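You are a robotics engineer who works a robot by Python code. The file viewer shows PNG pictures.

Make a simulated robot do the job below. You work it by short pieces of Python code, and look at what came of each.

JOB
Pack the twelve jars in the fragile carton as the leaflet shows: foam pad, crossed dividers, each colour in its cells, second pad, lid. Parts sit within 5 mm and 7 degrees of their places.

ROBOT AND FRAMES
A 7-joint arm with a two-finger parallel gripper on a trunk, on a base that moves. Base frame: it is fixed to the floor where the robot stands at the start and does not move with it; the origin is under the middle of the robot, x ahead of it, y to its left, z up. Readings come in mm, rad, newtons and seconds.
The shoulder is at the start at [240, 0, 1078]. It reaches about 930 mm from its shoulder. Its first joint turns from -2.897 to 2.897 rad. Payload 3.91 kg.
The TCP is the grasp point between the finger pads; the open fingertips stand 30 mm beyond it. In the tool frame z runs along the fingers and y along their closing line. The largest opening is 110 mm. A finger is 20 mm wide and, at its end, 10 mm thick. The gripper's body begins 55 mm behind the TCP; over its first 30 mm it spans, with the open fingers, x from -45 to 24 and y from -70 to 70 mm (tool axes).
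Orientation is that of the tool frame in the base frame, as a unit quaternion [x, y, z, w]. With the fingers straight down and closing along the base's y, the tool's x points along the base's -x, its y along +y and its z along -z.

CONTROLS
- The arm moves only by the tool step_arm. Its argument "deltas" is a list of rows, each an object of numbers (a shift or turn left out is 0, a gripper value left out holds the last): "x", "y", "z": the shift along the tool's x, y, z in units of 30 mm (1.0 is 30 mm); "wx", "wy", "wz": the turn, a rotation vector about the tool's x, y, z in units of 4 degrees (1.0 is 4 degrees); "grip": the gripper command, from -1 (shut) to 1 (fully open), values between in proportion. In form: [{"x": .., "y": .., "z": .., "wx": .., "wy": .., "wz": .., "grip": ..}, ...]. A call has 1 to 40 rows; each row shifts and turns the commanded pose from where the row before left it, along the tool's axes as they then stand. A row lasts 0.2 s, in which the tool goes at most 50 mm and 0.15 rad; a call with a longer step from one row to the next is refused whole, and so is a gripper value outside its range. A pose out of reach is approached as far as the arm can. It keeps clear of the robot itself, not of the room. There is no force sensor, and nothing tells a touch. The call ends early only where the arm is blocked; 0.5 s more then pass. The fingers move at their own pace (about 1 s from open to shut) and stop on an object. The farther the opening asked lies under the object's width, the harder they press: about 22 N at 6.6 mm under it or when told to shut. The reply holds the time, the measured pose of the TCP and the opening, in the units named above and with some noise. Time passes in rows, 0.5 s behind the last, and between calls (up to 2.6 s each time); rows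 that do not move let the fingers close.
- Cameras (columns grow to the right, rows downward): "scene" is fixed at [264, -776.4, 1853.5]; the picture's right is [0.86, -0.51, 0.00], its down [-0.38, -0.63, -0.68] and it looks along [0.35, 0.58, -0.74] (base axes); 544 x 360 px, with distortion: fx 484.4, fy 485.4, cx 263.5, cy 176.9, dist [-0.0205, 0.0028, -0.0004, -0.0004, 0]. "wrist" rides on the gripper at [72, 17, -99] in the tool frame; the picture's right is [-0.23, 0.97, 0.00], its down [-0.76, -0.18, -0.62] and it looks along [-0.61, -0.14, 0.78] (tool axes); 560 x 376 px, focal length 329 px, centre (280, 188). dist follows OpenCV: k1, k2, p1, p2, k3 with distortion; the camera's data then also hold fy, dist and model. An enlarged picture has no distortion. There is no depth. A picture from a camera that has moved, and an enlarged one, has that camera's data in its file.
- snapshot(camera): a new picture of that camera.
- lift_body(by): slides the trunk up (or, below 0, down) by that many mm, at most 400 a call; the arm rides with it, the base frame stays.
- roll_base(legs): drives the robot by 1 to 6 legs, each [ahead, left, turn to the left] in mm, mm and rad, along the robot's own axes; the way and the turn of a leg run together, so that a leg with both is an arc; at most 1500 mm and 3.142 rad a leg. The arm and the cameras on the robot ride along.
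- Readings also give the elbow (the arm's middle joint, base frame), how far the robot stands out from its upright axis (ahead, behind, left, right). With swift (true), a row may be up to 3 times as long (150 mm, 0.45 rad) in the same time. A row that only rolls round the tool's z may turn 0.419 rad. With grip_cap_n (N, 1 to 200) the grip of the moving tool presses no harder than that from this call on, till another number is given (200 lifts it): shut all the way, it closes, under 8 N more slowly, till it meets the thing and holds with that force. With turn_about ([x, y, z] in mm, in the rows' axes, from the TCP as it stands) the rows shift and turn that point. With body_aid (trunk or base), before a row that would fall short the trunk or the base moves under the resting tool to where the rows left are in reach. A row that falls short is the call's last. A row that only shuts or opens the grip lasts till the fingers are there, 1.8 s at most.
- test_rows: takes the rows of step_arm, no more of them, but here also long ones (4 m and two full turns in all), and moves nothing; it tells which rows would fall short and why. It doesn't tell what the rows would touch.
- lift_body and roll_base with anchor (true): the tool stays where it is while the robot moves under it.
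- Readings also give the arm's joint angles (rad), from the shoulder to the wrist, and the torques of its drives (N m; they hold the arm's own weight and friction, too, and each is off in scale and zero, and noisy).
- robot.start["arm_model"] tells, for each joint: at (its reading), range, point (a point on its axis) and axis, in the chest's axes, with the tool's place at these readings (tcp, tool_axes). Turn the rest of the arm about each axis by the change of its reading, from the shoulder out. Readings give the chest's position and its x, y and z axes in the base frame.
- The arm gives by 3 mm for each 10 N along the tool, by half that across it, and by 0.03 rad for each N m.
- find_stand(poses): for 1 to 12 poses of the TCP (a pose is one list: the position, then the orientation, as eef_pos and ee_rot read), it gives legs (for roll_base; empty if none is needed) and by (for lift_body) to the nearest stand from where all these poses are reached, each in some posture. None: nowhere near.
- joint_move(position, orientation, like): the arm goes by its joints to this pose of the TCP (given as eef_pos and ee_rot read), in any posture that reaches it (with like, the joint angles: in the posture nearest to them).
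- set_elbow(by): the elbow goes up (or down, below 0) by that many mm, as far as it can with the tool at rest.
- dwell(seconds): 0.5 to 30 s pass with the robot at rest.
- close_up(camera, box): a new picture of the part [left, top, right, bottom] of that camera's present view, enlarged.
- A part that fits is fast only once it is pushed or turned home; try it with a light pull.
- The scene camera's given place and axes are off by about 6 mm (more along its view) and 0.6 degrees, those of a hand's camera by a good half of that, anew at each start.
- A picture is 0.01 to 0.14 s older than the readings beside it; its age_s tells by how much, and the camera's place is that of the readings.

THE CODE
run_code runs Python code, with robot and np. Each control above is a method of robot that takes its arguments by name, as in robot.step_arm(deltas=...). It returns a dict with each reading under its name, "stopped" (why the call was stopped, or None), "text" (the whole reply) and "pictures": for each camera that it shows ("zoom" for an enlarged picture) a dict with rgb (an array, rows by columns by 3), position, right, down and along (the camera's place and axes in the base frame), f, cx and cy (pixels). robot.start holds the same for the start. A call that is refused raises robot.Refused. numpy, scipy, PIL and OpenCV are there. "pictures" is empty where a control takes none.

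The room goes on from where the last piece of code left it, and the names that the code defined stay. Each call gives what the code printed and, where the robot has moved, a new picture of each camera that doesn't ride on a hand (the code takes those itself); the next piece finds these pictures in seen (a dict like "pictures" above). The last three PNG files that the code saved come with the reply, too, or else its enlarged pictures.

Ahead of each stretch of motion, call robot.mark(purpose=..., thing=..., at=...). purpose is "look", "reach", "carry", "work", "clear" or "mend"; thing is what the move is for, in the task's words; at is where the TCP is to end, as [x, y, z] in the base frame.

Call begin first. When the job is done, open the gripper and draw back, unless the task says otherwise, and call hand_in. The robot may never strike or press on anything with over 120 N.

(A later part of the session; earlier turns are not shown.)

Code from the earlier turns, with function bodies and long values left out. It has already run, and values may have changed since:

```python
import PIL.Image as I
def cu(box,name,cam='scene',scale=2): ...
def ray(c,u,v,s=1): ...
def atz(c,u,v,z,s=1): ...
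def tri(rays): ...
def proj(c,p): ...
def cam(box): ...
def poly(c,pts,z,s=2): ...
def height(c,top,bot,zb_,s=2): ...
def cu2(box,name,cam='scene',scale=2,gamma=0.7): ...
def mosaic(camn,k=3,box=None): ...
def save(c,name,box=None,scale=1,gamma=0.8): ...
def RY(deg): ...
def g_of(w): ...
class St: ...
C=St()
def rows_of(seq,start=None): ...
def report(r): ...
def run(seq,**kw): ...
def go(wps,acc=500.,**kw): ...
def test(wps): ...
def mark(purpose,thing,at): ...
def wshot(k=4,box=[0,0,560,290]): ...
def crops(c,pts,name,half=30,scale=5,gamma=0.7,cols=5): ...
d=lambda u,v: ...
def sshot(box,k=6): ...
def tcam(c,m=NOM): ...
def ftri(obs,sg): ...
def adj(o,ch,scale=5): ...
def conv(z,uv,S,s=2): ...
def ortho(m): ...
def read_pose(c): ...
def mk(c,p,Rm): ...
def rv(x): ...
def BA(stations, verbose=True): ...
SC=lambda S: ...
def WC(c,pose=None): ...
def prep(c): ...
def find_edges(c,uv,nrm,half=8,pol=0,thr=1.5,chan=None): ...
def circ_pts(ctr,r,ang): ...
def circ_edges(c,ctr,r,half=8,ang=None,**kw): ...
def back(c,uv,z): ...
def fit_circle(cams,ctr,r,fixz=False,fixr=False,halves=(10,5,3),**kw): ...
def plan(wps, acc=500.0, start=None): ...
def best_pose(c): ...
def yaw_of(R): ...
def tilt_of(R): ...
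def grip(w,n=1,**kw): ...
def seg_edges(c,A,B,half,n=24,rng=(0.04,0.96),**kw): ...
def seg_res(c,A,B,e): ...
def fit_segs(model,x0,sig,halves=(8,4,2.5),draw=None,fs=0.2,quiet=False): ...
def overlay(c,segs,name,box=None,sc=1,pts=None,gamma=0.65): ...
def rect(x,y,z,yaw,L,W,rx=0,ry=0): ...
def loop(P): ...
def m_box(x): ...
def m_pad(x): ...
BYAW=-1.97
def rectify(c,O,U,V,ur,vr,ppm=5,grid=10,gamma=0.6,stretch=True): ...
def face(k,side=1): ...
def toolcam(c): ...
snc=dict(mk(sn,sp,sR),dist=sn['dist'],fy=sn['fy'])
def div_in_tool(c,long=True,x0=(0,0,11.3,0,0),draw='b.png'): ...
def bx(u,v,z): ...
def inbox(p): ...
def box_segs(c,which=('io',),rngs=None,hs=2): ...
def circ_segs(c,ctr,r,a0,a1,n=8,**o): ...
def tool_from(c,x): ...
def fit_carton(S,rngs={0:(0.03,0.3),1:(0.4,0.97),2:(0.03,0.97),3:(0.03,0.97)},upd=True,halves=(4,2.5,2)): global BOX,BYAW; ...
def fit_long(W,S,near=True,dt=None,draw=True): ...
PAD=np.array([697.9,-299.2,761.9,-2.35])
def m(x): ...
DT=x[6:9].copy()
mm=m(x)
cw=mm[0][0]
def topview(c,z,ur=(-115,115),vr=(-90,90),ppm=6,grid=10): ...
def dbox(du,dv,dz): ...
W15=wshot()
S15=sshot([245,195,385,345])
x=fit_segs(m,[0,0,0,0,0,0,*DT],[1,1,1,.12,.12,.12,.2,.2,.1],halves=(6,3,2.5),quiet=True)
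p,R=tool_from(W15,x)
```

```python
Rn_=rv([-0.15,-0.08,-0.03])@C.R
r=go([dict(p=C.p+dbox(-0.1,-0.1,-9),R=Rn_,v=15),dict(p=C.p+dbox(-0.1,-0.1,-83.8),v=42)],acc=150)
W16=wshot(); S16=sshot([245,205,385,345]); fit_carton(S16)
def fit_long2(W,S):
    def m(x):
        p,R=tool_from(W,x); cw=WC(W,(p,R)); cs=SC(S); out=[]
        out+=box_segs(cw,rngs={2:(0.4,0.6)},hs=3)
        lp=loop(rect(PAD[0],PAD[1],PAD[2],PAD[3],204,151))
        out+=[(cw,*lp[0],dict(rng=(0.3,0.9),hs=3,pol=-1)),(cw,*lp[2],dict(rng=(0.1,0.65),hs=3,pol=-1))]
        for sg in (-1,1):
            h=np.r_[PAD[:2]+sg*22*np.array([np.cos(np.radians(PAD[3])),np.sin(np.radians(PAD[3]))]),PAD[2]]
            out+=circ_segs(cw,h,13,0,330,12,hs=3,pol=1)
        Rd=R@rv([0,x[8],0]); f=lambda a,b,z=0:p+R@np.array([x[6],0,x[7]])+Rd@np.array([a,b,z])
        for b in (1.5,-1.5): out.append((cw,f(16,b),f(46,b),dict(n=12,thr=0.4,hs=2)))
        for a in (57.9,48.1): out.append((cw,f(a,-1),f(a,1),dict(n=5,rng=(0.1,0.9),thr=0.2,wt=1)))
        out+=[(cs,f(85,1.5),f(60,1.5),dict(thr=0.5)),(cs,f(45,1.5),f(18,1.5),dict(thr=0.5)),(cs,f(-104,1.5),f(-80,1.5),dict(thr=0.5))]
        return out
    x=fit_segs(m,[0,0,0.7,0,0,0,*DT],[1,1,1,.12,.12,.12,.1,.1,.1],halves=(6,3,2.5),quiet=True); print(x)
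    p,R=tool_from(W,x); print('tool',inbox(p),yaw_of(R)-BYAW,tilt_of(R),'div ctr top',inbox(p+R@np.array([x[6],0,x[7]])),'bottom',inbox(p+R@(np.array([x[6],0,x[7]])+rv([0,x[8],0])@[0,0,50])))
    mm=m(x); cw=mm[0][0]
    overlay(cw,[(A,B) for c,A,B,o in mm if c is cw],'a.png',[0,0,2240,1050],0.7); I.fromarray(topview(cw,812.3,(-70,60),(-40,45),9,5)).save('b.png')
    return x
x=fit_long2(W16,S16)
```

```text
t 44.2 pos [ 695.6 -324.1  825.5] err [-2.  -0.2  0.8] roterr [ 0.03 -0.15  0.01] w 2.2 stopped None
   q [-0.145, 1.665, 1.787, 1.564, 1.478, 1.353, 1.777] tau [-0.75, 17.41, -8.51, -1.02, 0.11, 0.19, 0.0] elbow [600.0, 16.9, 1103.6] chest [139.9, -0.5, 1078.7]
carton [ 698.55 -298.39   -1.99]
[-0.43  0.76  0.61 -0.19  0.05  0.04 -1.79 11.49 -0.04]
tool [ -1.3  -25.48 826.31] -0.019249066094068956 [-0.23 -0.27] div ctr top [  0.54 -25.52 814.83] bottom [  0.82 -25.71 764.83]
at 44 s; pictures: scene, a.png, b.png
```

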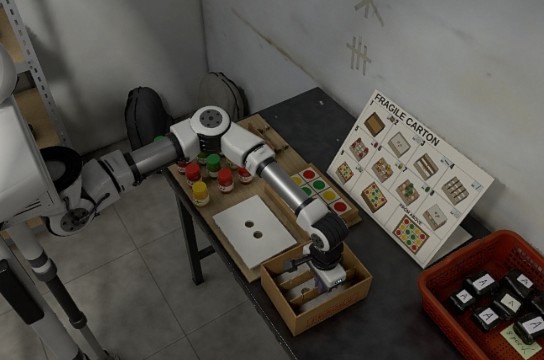

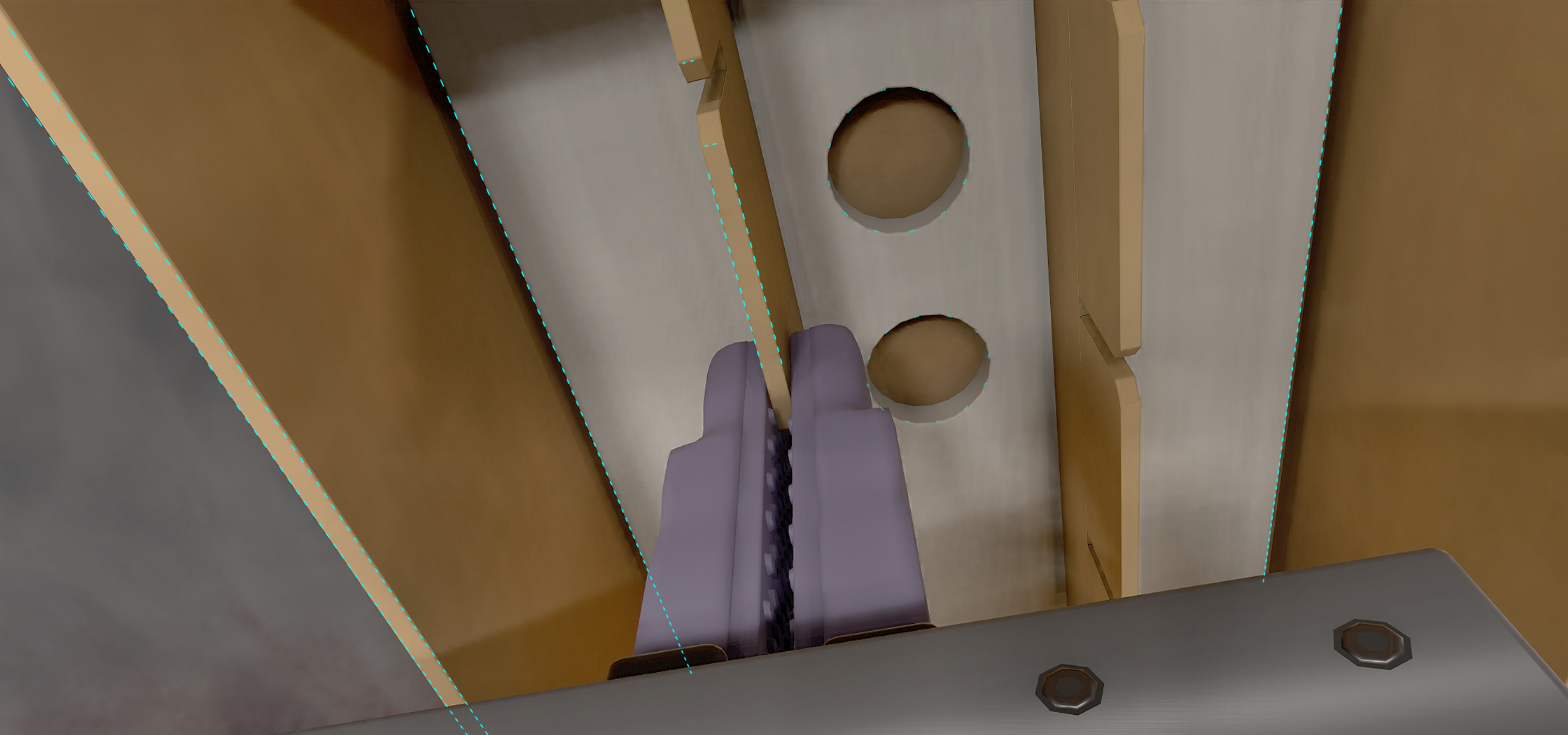

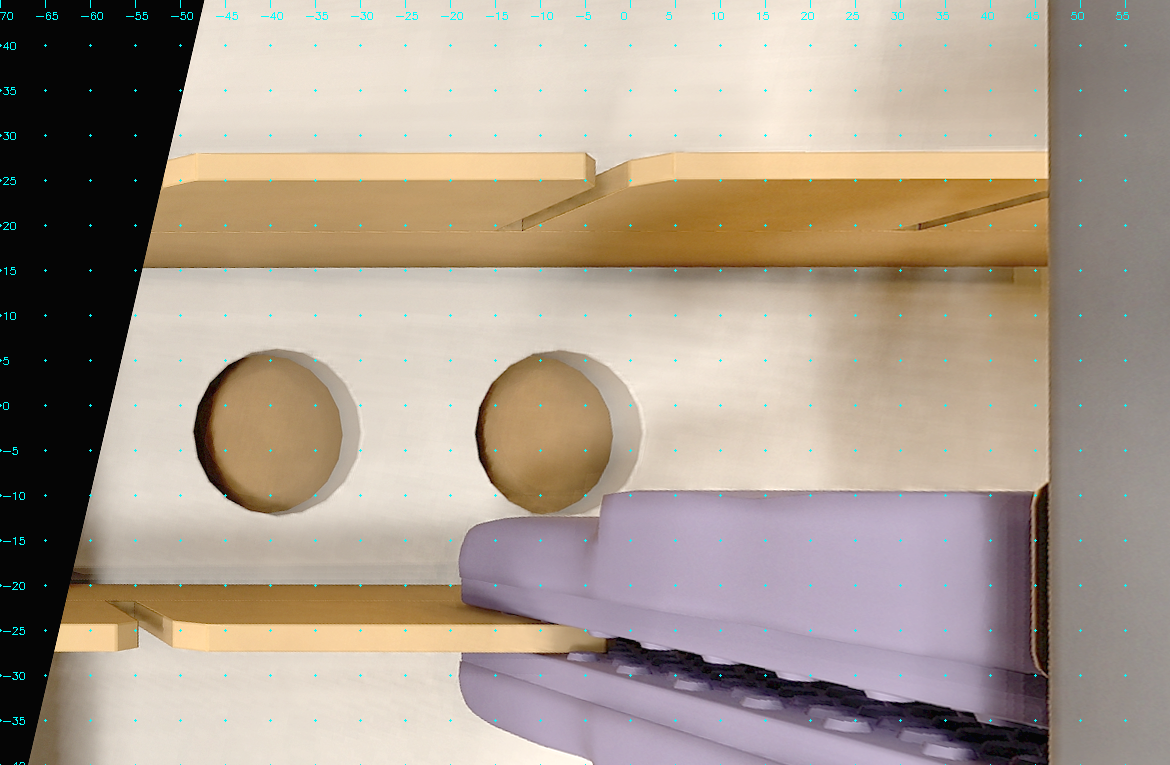

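```python
PAD[:2]+=[0.33,-0.04]; PAD[3]+=0.04
tgt=C.p+dbox(-0.7,-0.9,-3.2); Rn_=rv([0.12,0.15,0])@C.R
r=go([dict(p=tgt+[0,0,1.8],R=Rn_,v=8),dict(p=tgt,v=6)])
W17=wshot(); S17=sshot([245,205,385,345]); fit_carton(S17); x=fit_long2(W17,S17)
```

```text
t 45.1 pos [ 696.4 -324.7  823.1] err [-0.5  0.1  1.6] roterr [0.15 0.04 0.24] w 2.2 stopped None
   q [-0.138, 1.66, 1.791, 1.555, 1.477, 1.354, 1.778] tau [-0.6, 16.89, -7.6, -0.69, 0.0, 0.16, -0.04] elbow [603.3, 15.1, 1099.3] chest [139.8, -0.5, 1078.8]
carton [ 698.67 -298.4    -1.98]
[ 0.07  0.14  1.28 -0.03  0.01 -0.05 -1.78 11.53 -0.02]
tool [ -1.32 -26.58 823.53] 0.016815307949671787 [0.07 0.06] div ctr top [  0.45 -26.57 812.  ] bottom [  0.41 -26.51 762.  ]
at 45 s; pictures: scene, a.png, b.png
```

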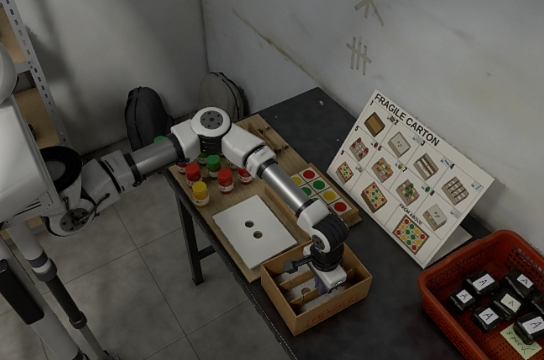

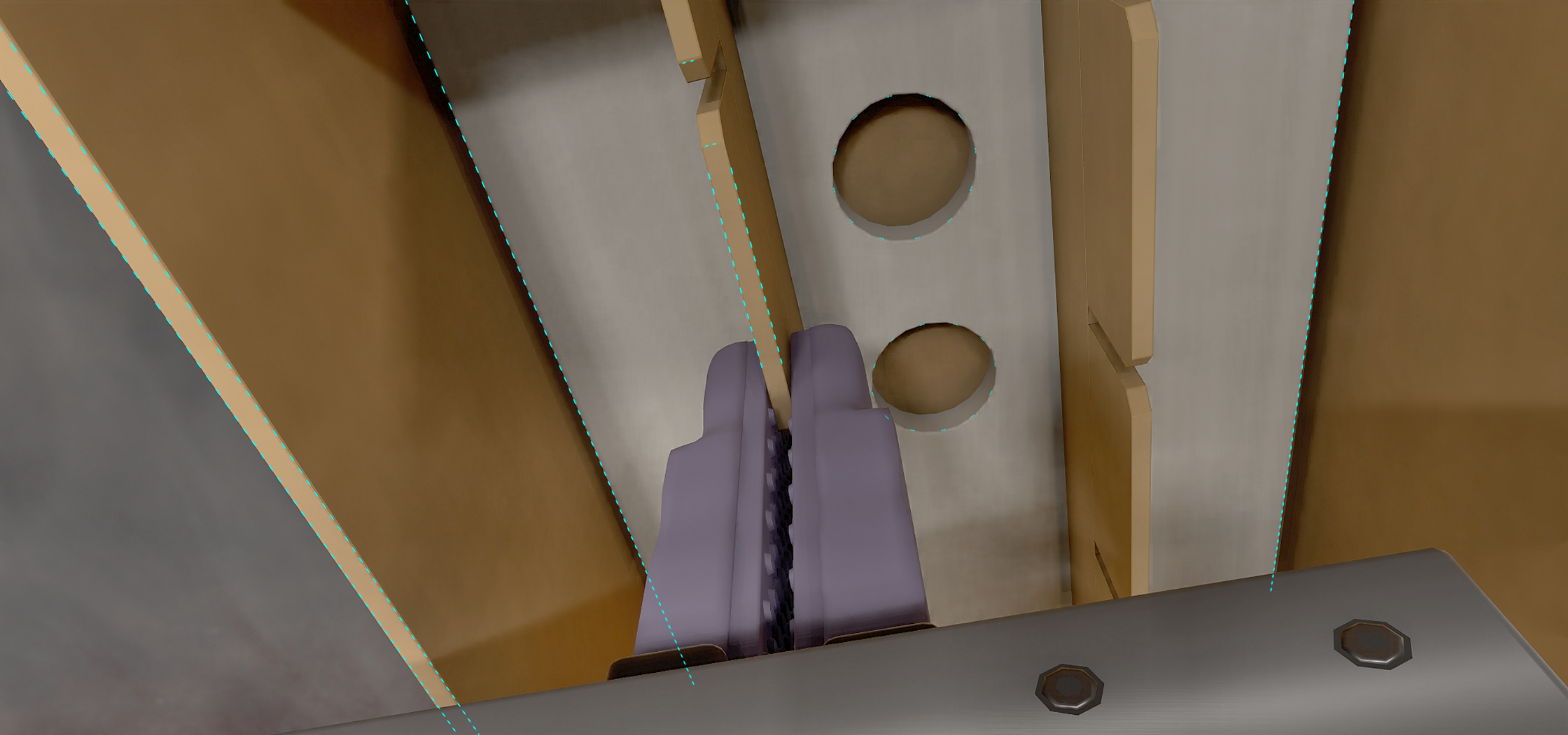

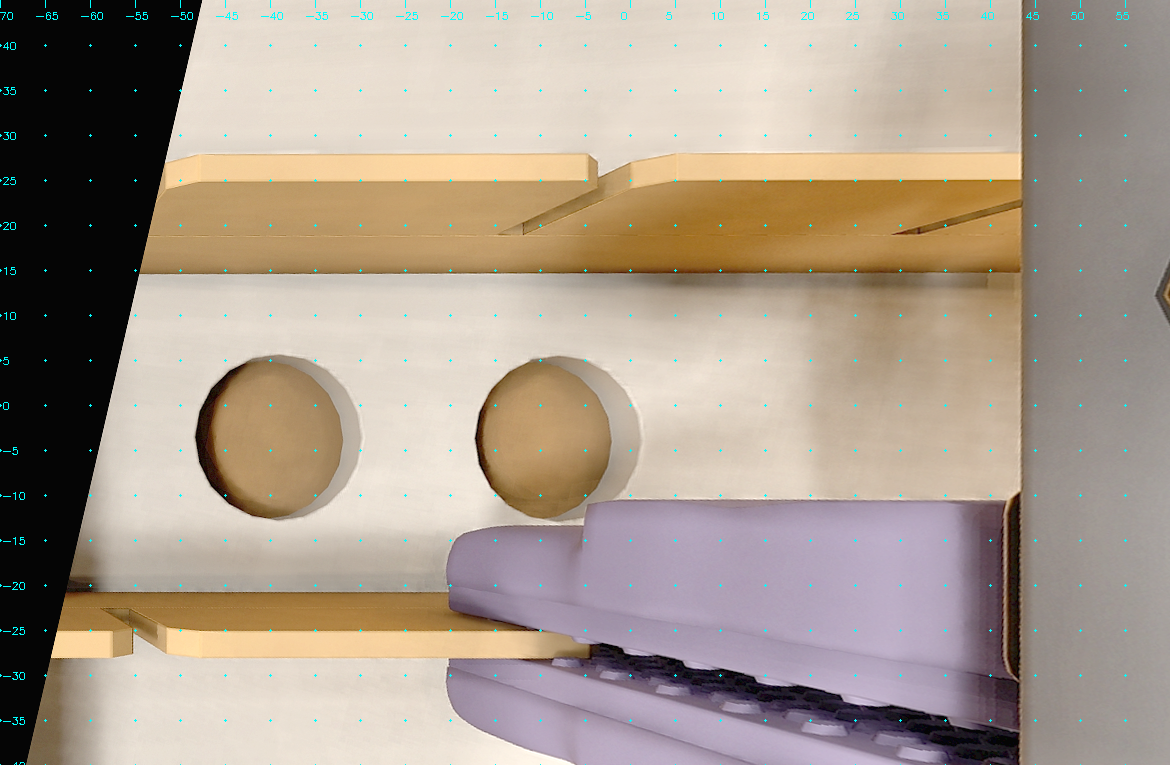

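```python
PAD[:2]+=[0.12,0]
mark('clear','long divider',C.p+[0,0,90])
r=grip(18)
mark('reach','short divider',[859,226,820])
r=go([dict(p=C.p+[0,0,28],v=80),dict(p=np.r_[C.p[:2],910],v=200,r=24),dict(p=[859.2,226.8,885],R=RY(91.4),v=230,r=35),dict(p=[859.2,226.8,820],v=80)])
W18=wshot(); save(W18,'a.png',None,0.7)
I.fromarray(rectify(toolcam(W18),[0,0,11.4],[-1,0,0],[0,-1,0],(-70,20),(-35,25),12)).save('b.png')
S18=sshot([245,205,385,345]); save(S18,'c.png',None,1.4,0.7); fit_carton(S18)
```

```text
t 45.9 pos [ 696.3 -324.7  823. ] err [-0.6  0.1  1.5] roterr [ 0.14 -0.07  0.24] w 18.3 stopped None
   q [-0.14, 1.66, 1.791, 1.557, 1.478, 1.354, 1.777] tau [-0.62, 17.23, -8.54, -1.22, -0.03, 0.33, 0.03] elbow [601.4, 16.9, 1103.2] chest [139.9, -0.5, 1078.7]
t 50.8 pos [860.1 226.  821.6] err [ 0.9 -0.8  1.6] roterr [ 0.    0.   -0.35] w 18.3 stopped None
   q [-0.846, 1.637, 1.852, 1.033, 1.368, 1.365, 1.393] tau [-1.31, 21.06, -6.91, -1.59, 0.01, 0.17, 0.01] elbow [502.6, 246.1, 1094.8] chest [139.5, -0.4, 1080.2]
carton [ 698.66 -298.4    -1.99]
at 51 s; pictures: scene, a.png, b.png, c.png
```

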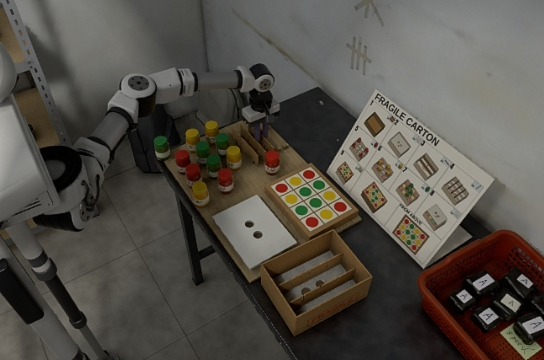

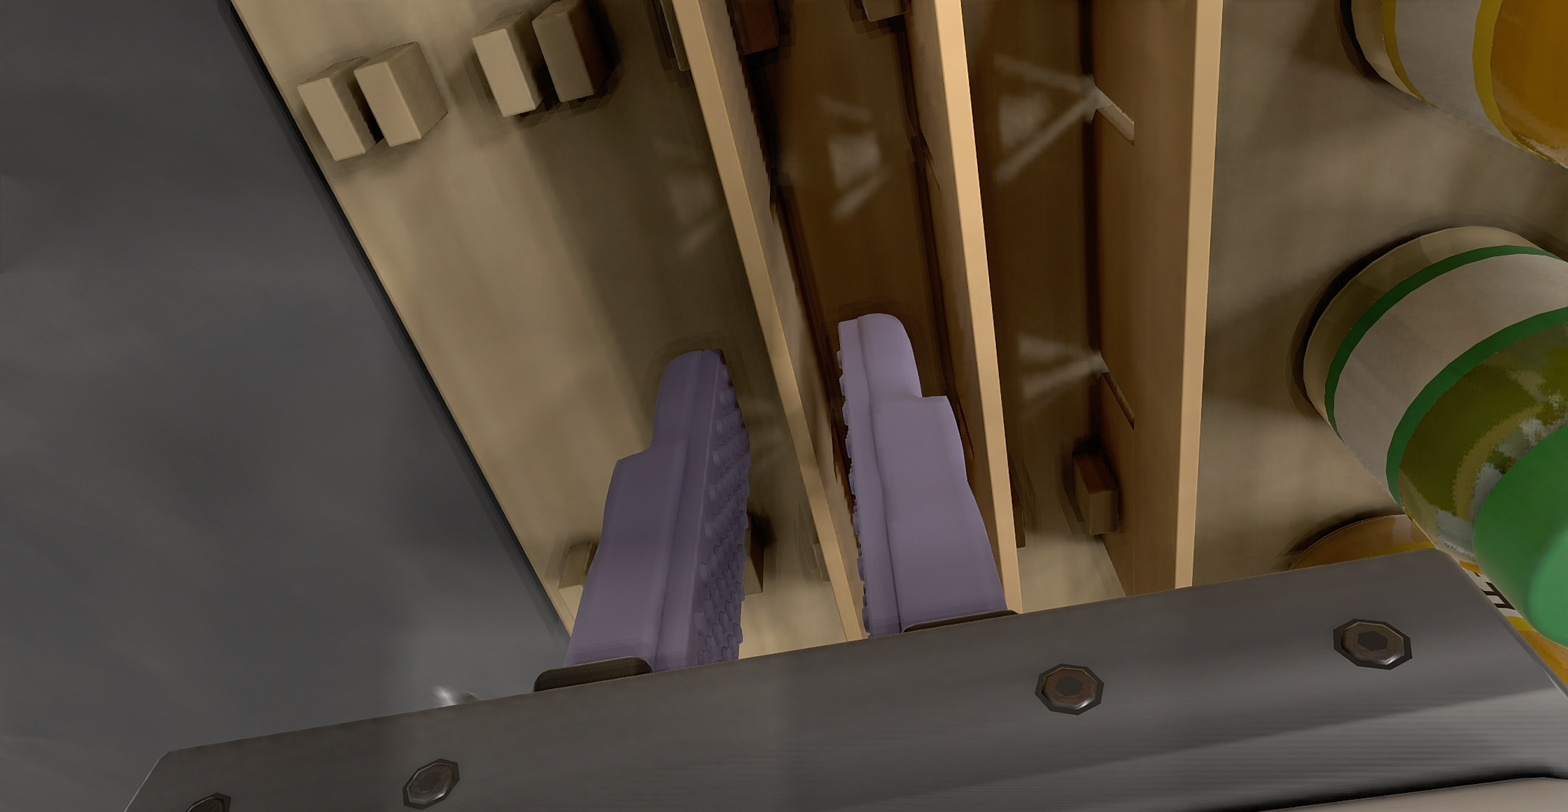

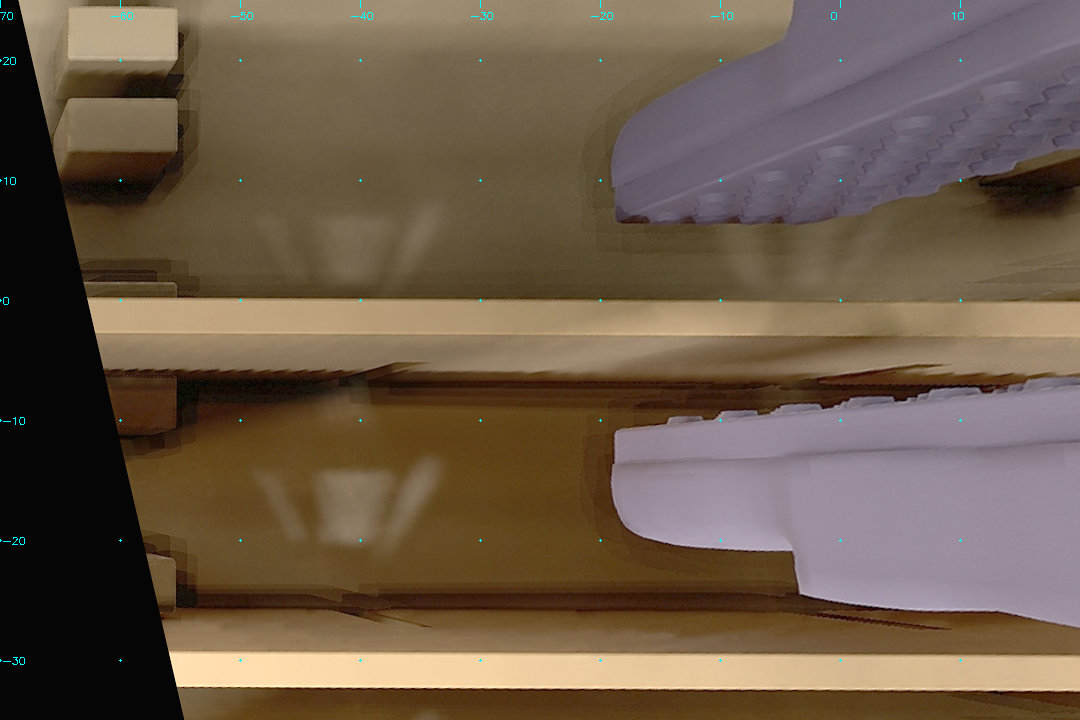

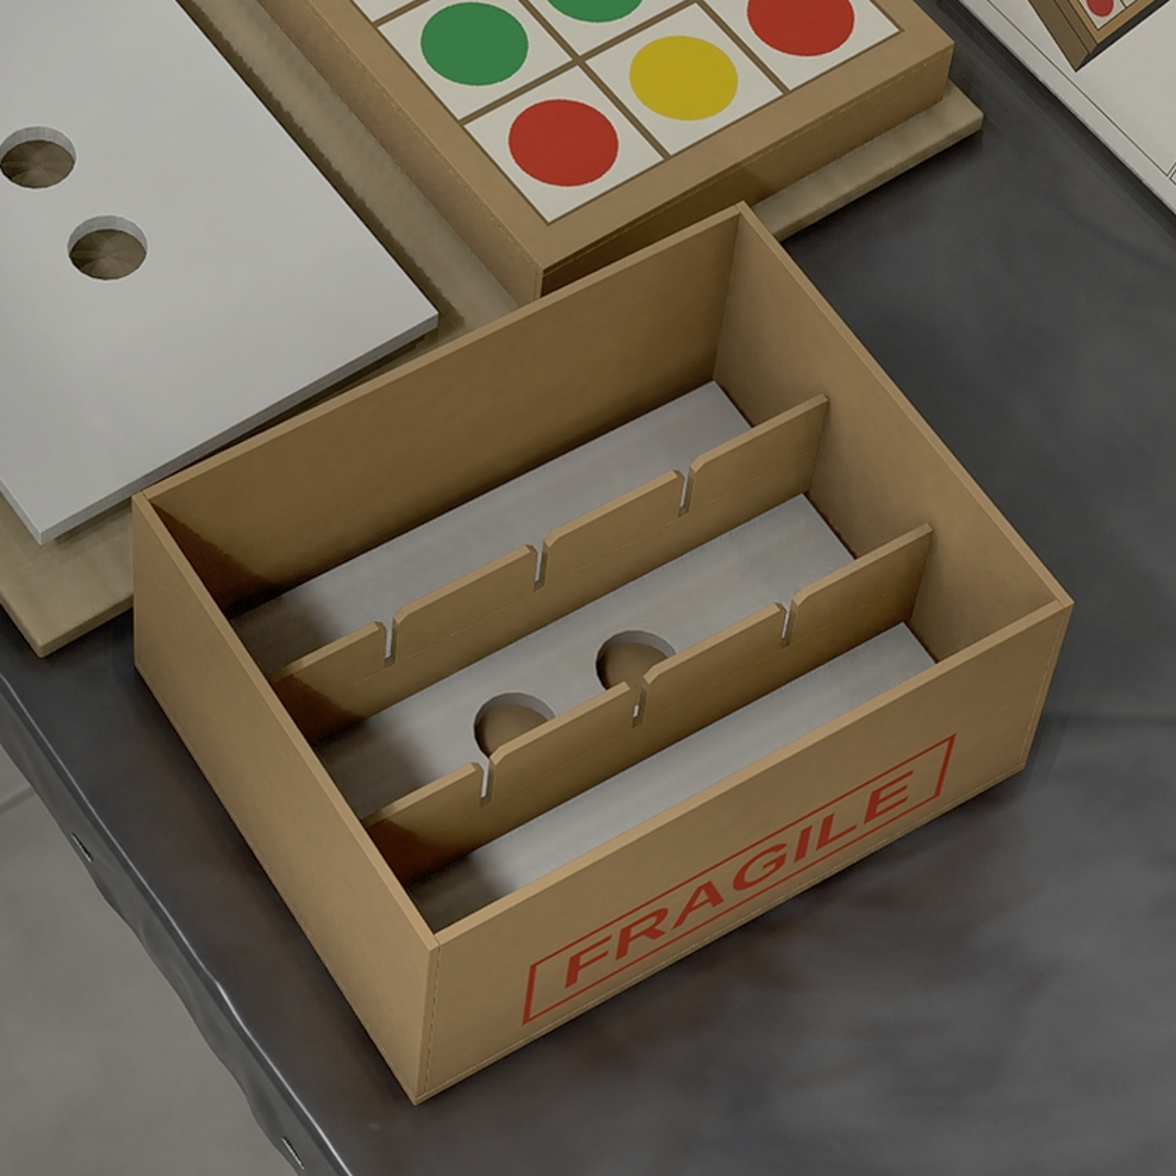

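```python
SJ=sshot([145,95,310,220]); save(SJ,'a.png',None,1.4,0.7)
sj=SC(SJ)
im=seen['scene']['rgb']; print(atz(snc,272,156,830))
```

```text
[825.54 105.34 830.  ]
at 51 s; pictures: a.png
```

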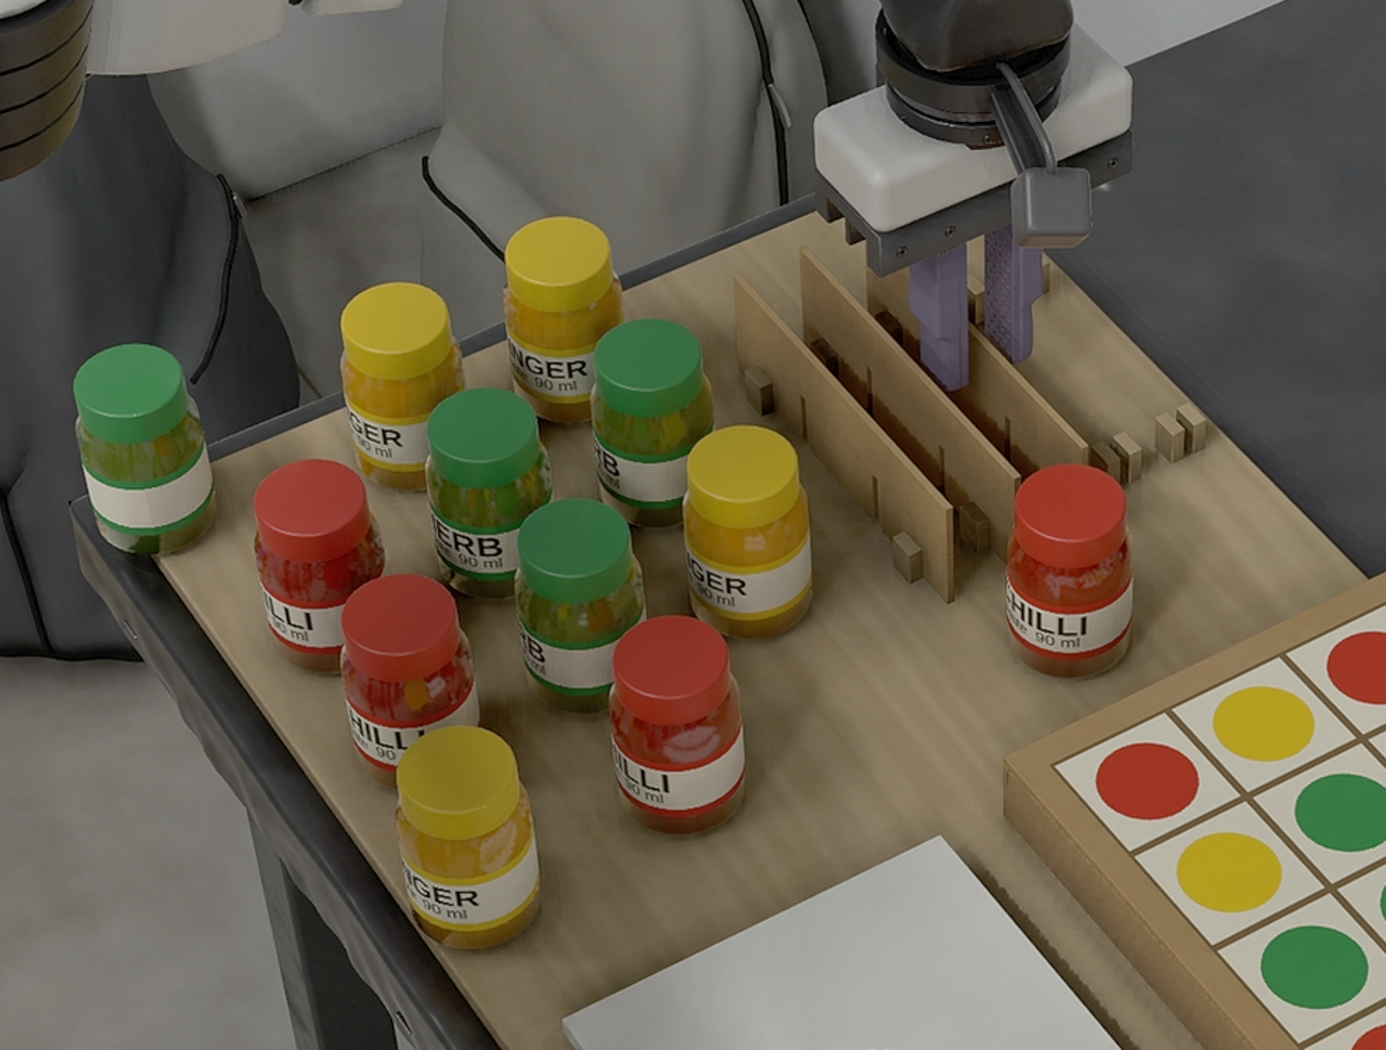

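```python
seq=plan([dict(p=C.p+[-1.4,0,-1.5],R=RY(91.5),v=10)]); seq+=[seq[-1],(seq[-1][0],seq[-1][1],0)]
r=run(seq)
W19=wshot()
mark('carry','short divider',bx(0.3,-0.8,823))
r=go([dict(p=C.p+[0,0,25],v=60),dict(p=np.r_[C.p[:2],932],v=200,r=40),dict(p=bx(1.3,-0.5,932),R=RY(BYAW+90),v=220,r=16),dict(p=bx(1.3,-0.5,910),v=60)])
W20=wshot(); S20=sshot([245,195,385,345]); save(W20,'a.png',None,0.7); save(S20,'b.png',None,1.4,0.7)
fit_carton(S20)
```

```text
t 52.1 pos [858.4 226.2 822.8] err [ 0.6 -0.6  4.3] roterr [0.   0.   0.28] w 2.1 stopped None
   q [-0.852, 1.637, 1.854, 1.042, 1.368, 1.361, 1.382] tau [-0.54, 20.74, -6.96, -1.54, -0.04, 0.26, 0.0] elbow [502.4, 250.7, 1092.8] chest [139.5, -0.4, 1080.2]
t 56.8 pos [ 699.2 -299.3  909.5] err [-0.7 -0.4 -0.5] roterr [-0.09 -0.24 -0.12] w 2.1 stopped None
   q [-0.215, 1.848, 1.751, 1.616, 1.3, 1.382, 0.253] tau [-0.3, 16.38, -8.21, -2.53, 0.07, 0.19, 0.05] elbow [585.7, 42.9, 1172.8] chest [139.4, -0.4, 1080.4]
carton [ 698.66 -298.4    -1.97]
at 57 s; pictures: scene, a.png, b.png
```

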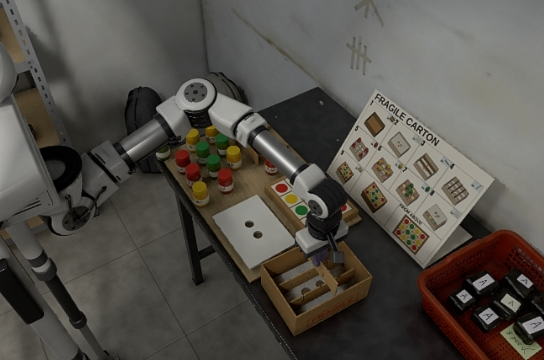

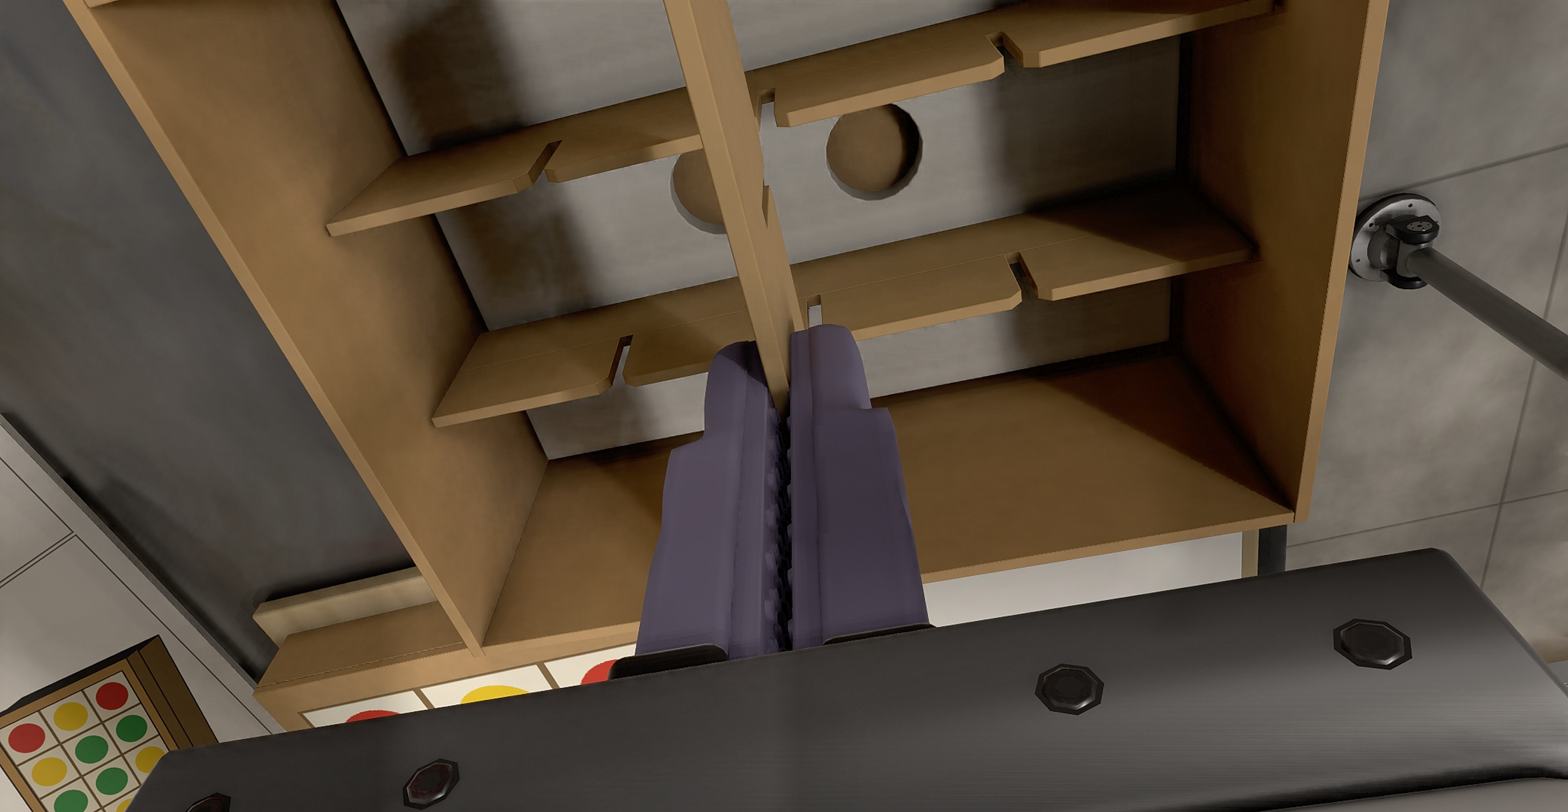

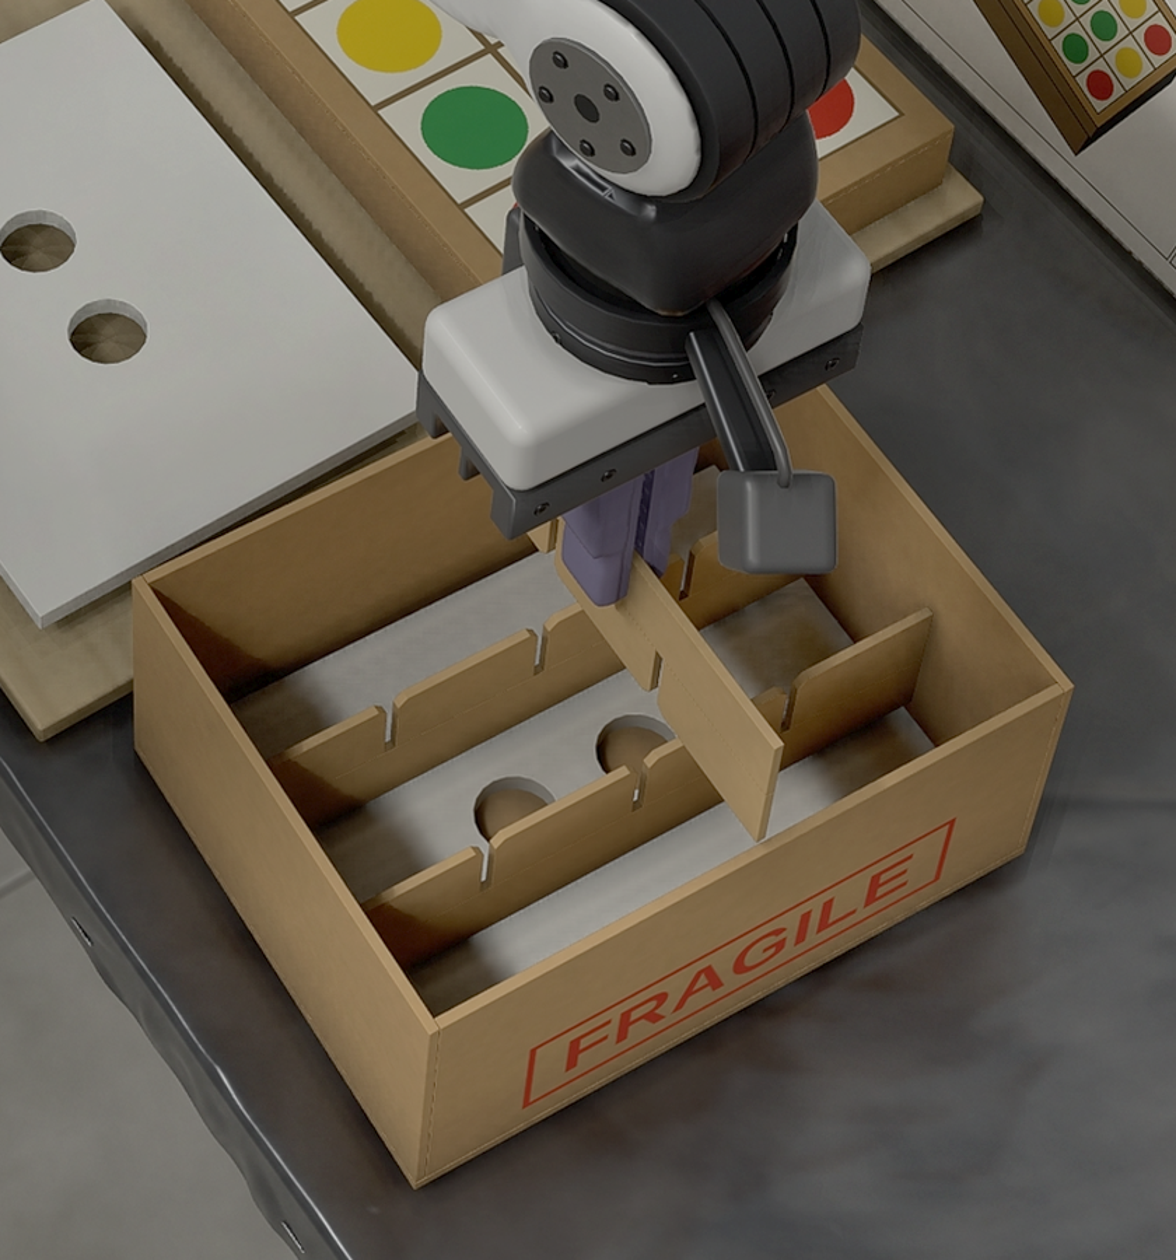

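```python
ZD=812.1; LU=0.3; LV=(26.5,-26.55)
def grid_segs(c,uranges=((-98,-60),(-46,-12),(12,46),(60,98)),slots=(-53,53),hs=3):
    out=[]
    for v in LV:
        for a,b in uranges:
            out+=[(c,bx(a,v+1.5,ZD),bx(b,v+1.5,ZD),dict(n=8,thr=0.5,hs=hs))]
        for s in slots:
            for e in (-1.9,1.9): out.append((c,bx(LU+s+e,v-1.5,ZD-5),bx(LU+s+e,v-1.5,ZD-22),dict(n=6,thr=0.5,hs=hs*0.5,wt=0.5)))
    return out
def fit_short(W,S,dt,sig_dt,rim={0:(0.05,0.3),1:(0.05,0.9),3:(0.2,0.95)},scene_bottom=True,halves=(6,3,2.5),ur=((-98,-60),(-46,-12),(22,46),(60,98)),slots=(-53,53),hs=3,x0=None):
    def m(x):
        p,R=tool_from(W,x); cw=WC(W,(p,R)); cs=SC(S)
        out=box_segs(cw,rngs=rim,hs=hs)+grid_segs(cw,ur,slots,hs)
        for sg in (-1,1):
            h=np.r_[PAD[:2]+sg*22*np.array([np.cos(np.radians(PAD[3])),np.sin(np.radians(PAD[3]))]),PAD[2]]
            out+=circ_segs(cw,h,13,0,330,12,hs=hs,pol=1)
        Rd=R@rv([0,x[8],0]); f=lambda a,b,z=0:p+R@np.array([x[6],0,x[7]])+Rd@np.array([a,b,z])
        for b in (1.5,-1.5): out.append((cw,f(16,b),f(55,b),dict(n=12,thr=0.3,hs=2)))
        L=77.6
        out+=[(cs,f(L-2,-1.5),f(16,-1.5),dict(thr=0.5)),(cs,f(L,-1.5,2),f(L,-1.5,48 if scene_bottom else 20),dict(thr=0.5)),(cs,f(L,1.5,2),f(L,1.5,48 if scene_bottom else 20),dict(thr=0.3,wt=0.5))]
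        if scene_bottom: out+=[(cs,f(L-5,1.5,50),f(33,1.5,50),dict(thr=0.5)),(cs,f(20,1.5,50),f(-20,1.5,50),dict(thr=0.5))]
        return out
    x=fit_segs(m,[0,0,0.7,0,0,0,*dt] if x0 is None else x0,[1,1,1,.12,.12,.12,*sig_dt],halves=halves,quiet=True); print(x)
    p,R=tool_from(W,x); Rd=R@rv([0,x[8],0]); top=p+R@np.array([x[6],0,x[7]])
    print('tool',inbox(p),'yaw',yaw_of(R)-BYAW,'tilt',tilt_of(R),'top',inbox(top),'bottom',inbox(top+Rd@[0,0,50]),'\nslots',inbox(top+Rd@[26.5,0,50]),inbox(top+Rd@[-26.5,0,50]))
    mm=m(x); cw=mm[0][0]
    overlay(cw,[(A,B) for c,A,B,o in mm if c is cw],'a.png',[0,0,2240,1050],0.7); overlay(SC(S),[(A,B) for c,A,B,o in mm if c['rgb'] is S['rgb']],'b.png',[150,250,750,700],2.2)
    return x
x=fit_short(W20,S20,[-0.75,13.4,0],[1,1.5,.2])
```

```text
[-0.67 -0.47  1.25 -0.08 -0.01  0.09  0.1  12.94 -0.15]
tool [  0.39  -1.71 911.09] yaw 89.99963854426699 tilt [-0.17 -0.27] top [  0.45  -1.85 898.16] bottom [  0.7   -1.86 848.16] 
slots [  0.7  -28.36 848.16] [  0.7   24.64 848.15]
at 57 s; pictures: a.png, b.png
```

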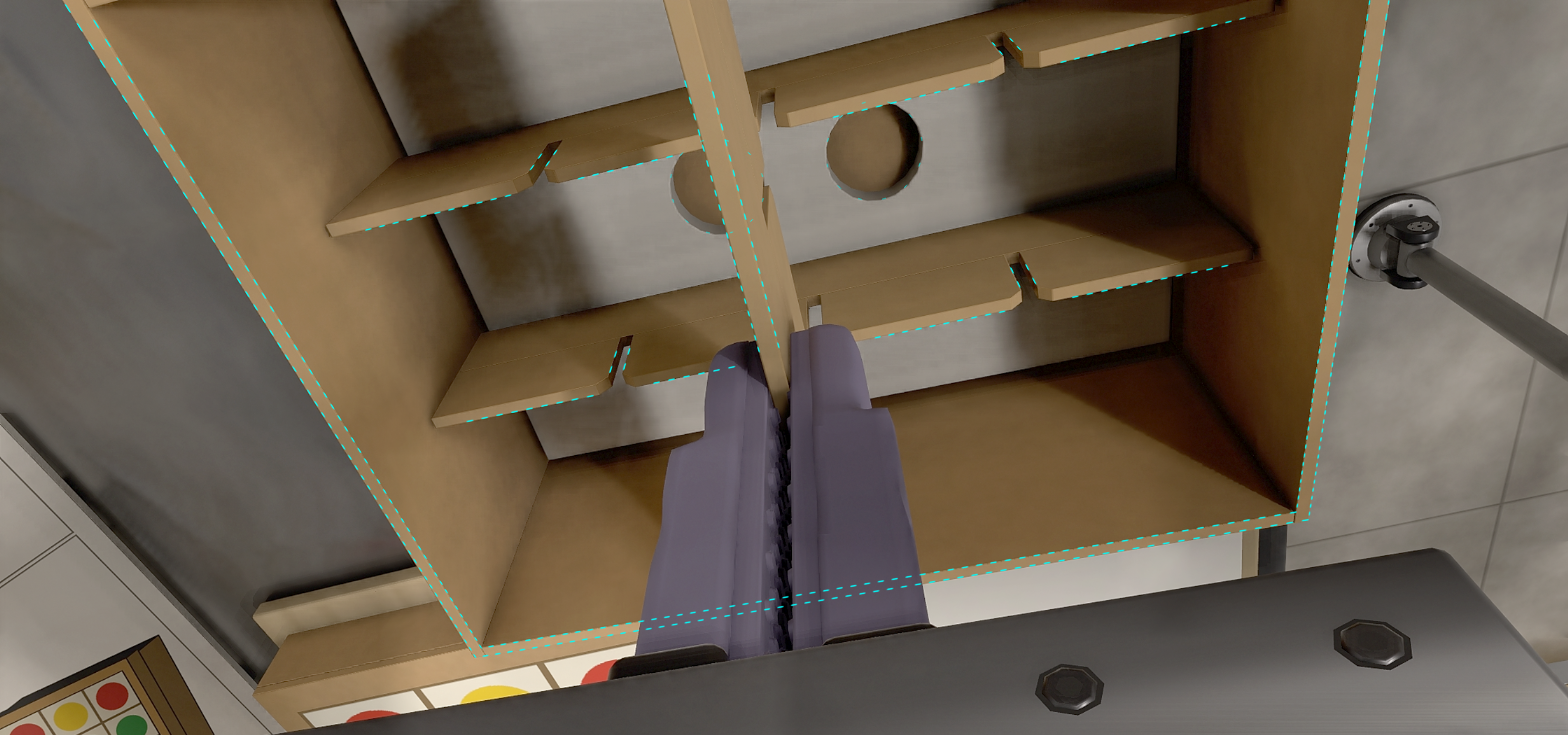

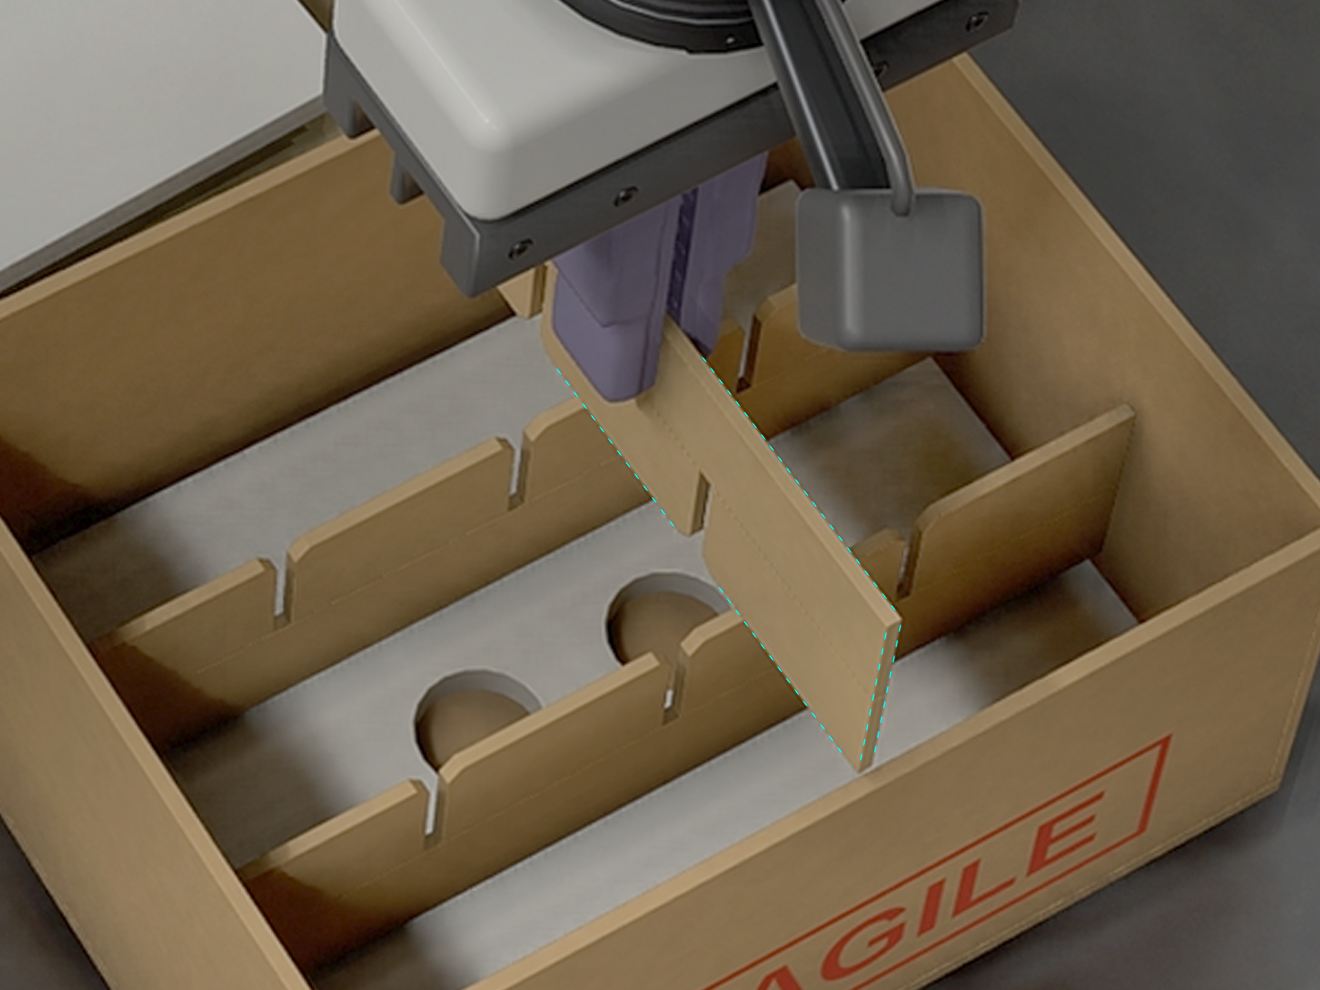

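```python
Wz=mosaic('wrist',6,[235,20,315,130]); cz=toolcam(Wz)
def slot_model(x0,z0,s=26.5):
    P=[(s+4.9,50),(s+1.9,47),(s+1.9,25),(s-1.9,25),(s-1.9,47),(s-4.9,50)]
    Q=[np.array([x0+a,1.5,z0+b]) for a,b in P]
    return [(Q[i],Q[i+1]) for i in range(5)]
im1=rectify(cz,[0,1.5,0],[-1,0,0],[0,0,-1],(-45,-5),(-70,-5),14,5)
im2=rectify(SC(S20),*(lambda p,R:(p+R@np.array([0,1.5,0]),-R[:,0],-R[:,2]))(*tool_from(W20,x)),(-85,-5),(-70,-5),14,5)
I.fromarray(np.hstack([im1,im2])).save('a.png')
overlay(cz,[],'b.png',[120,200,320,400],5)
```

```text
at 57 s; pictures: a.png, b.png
```

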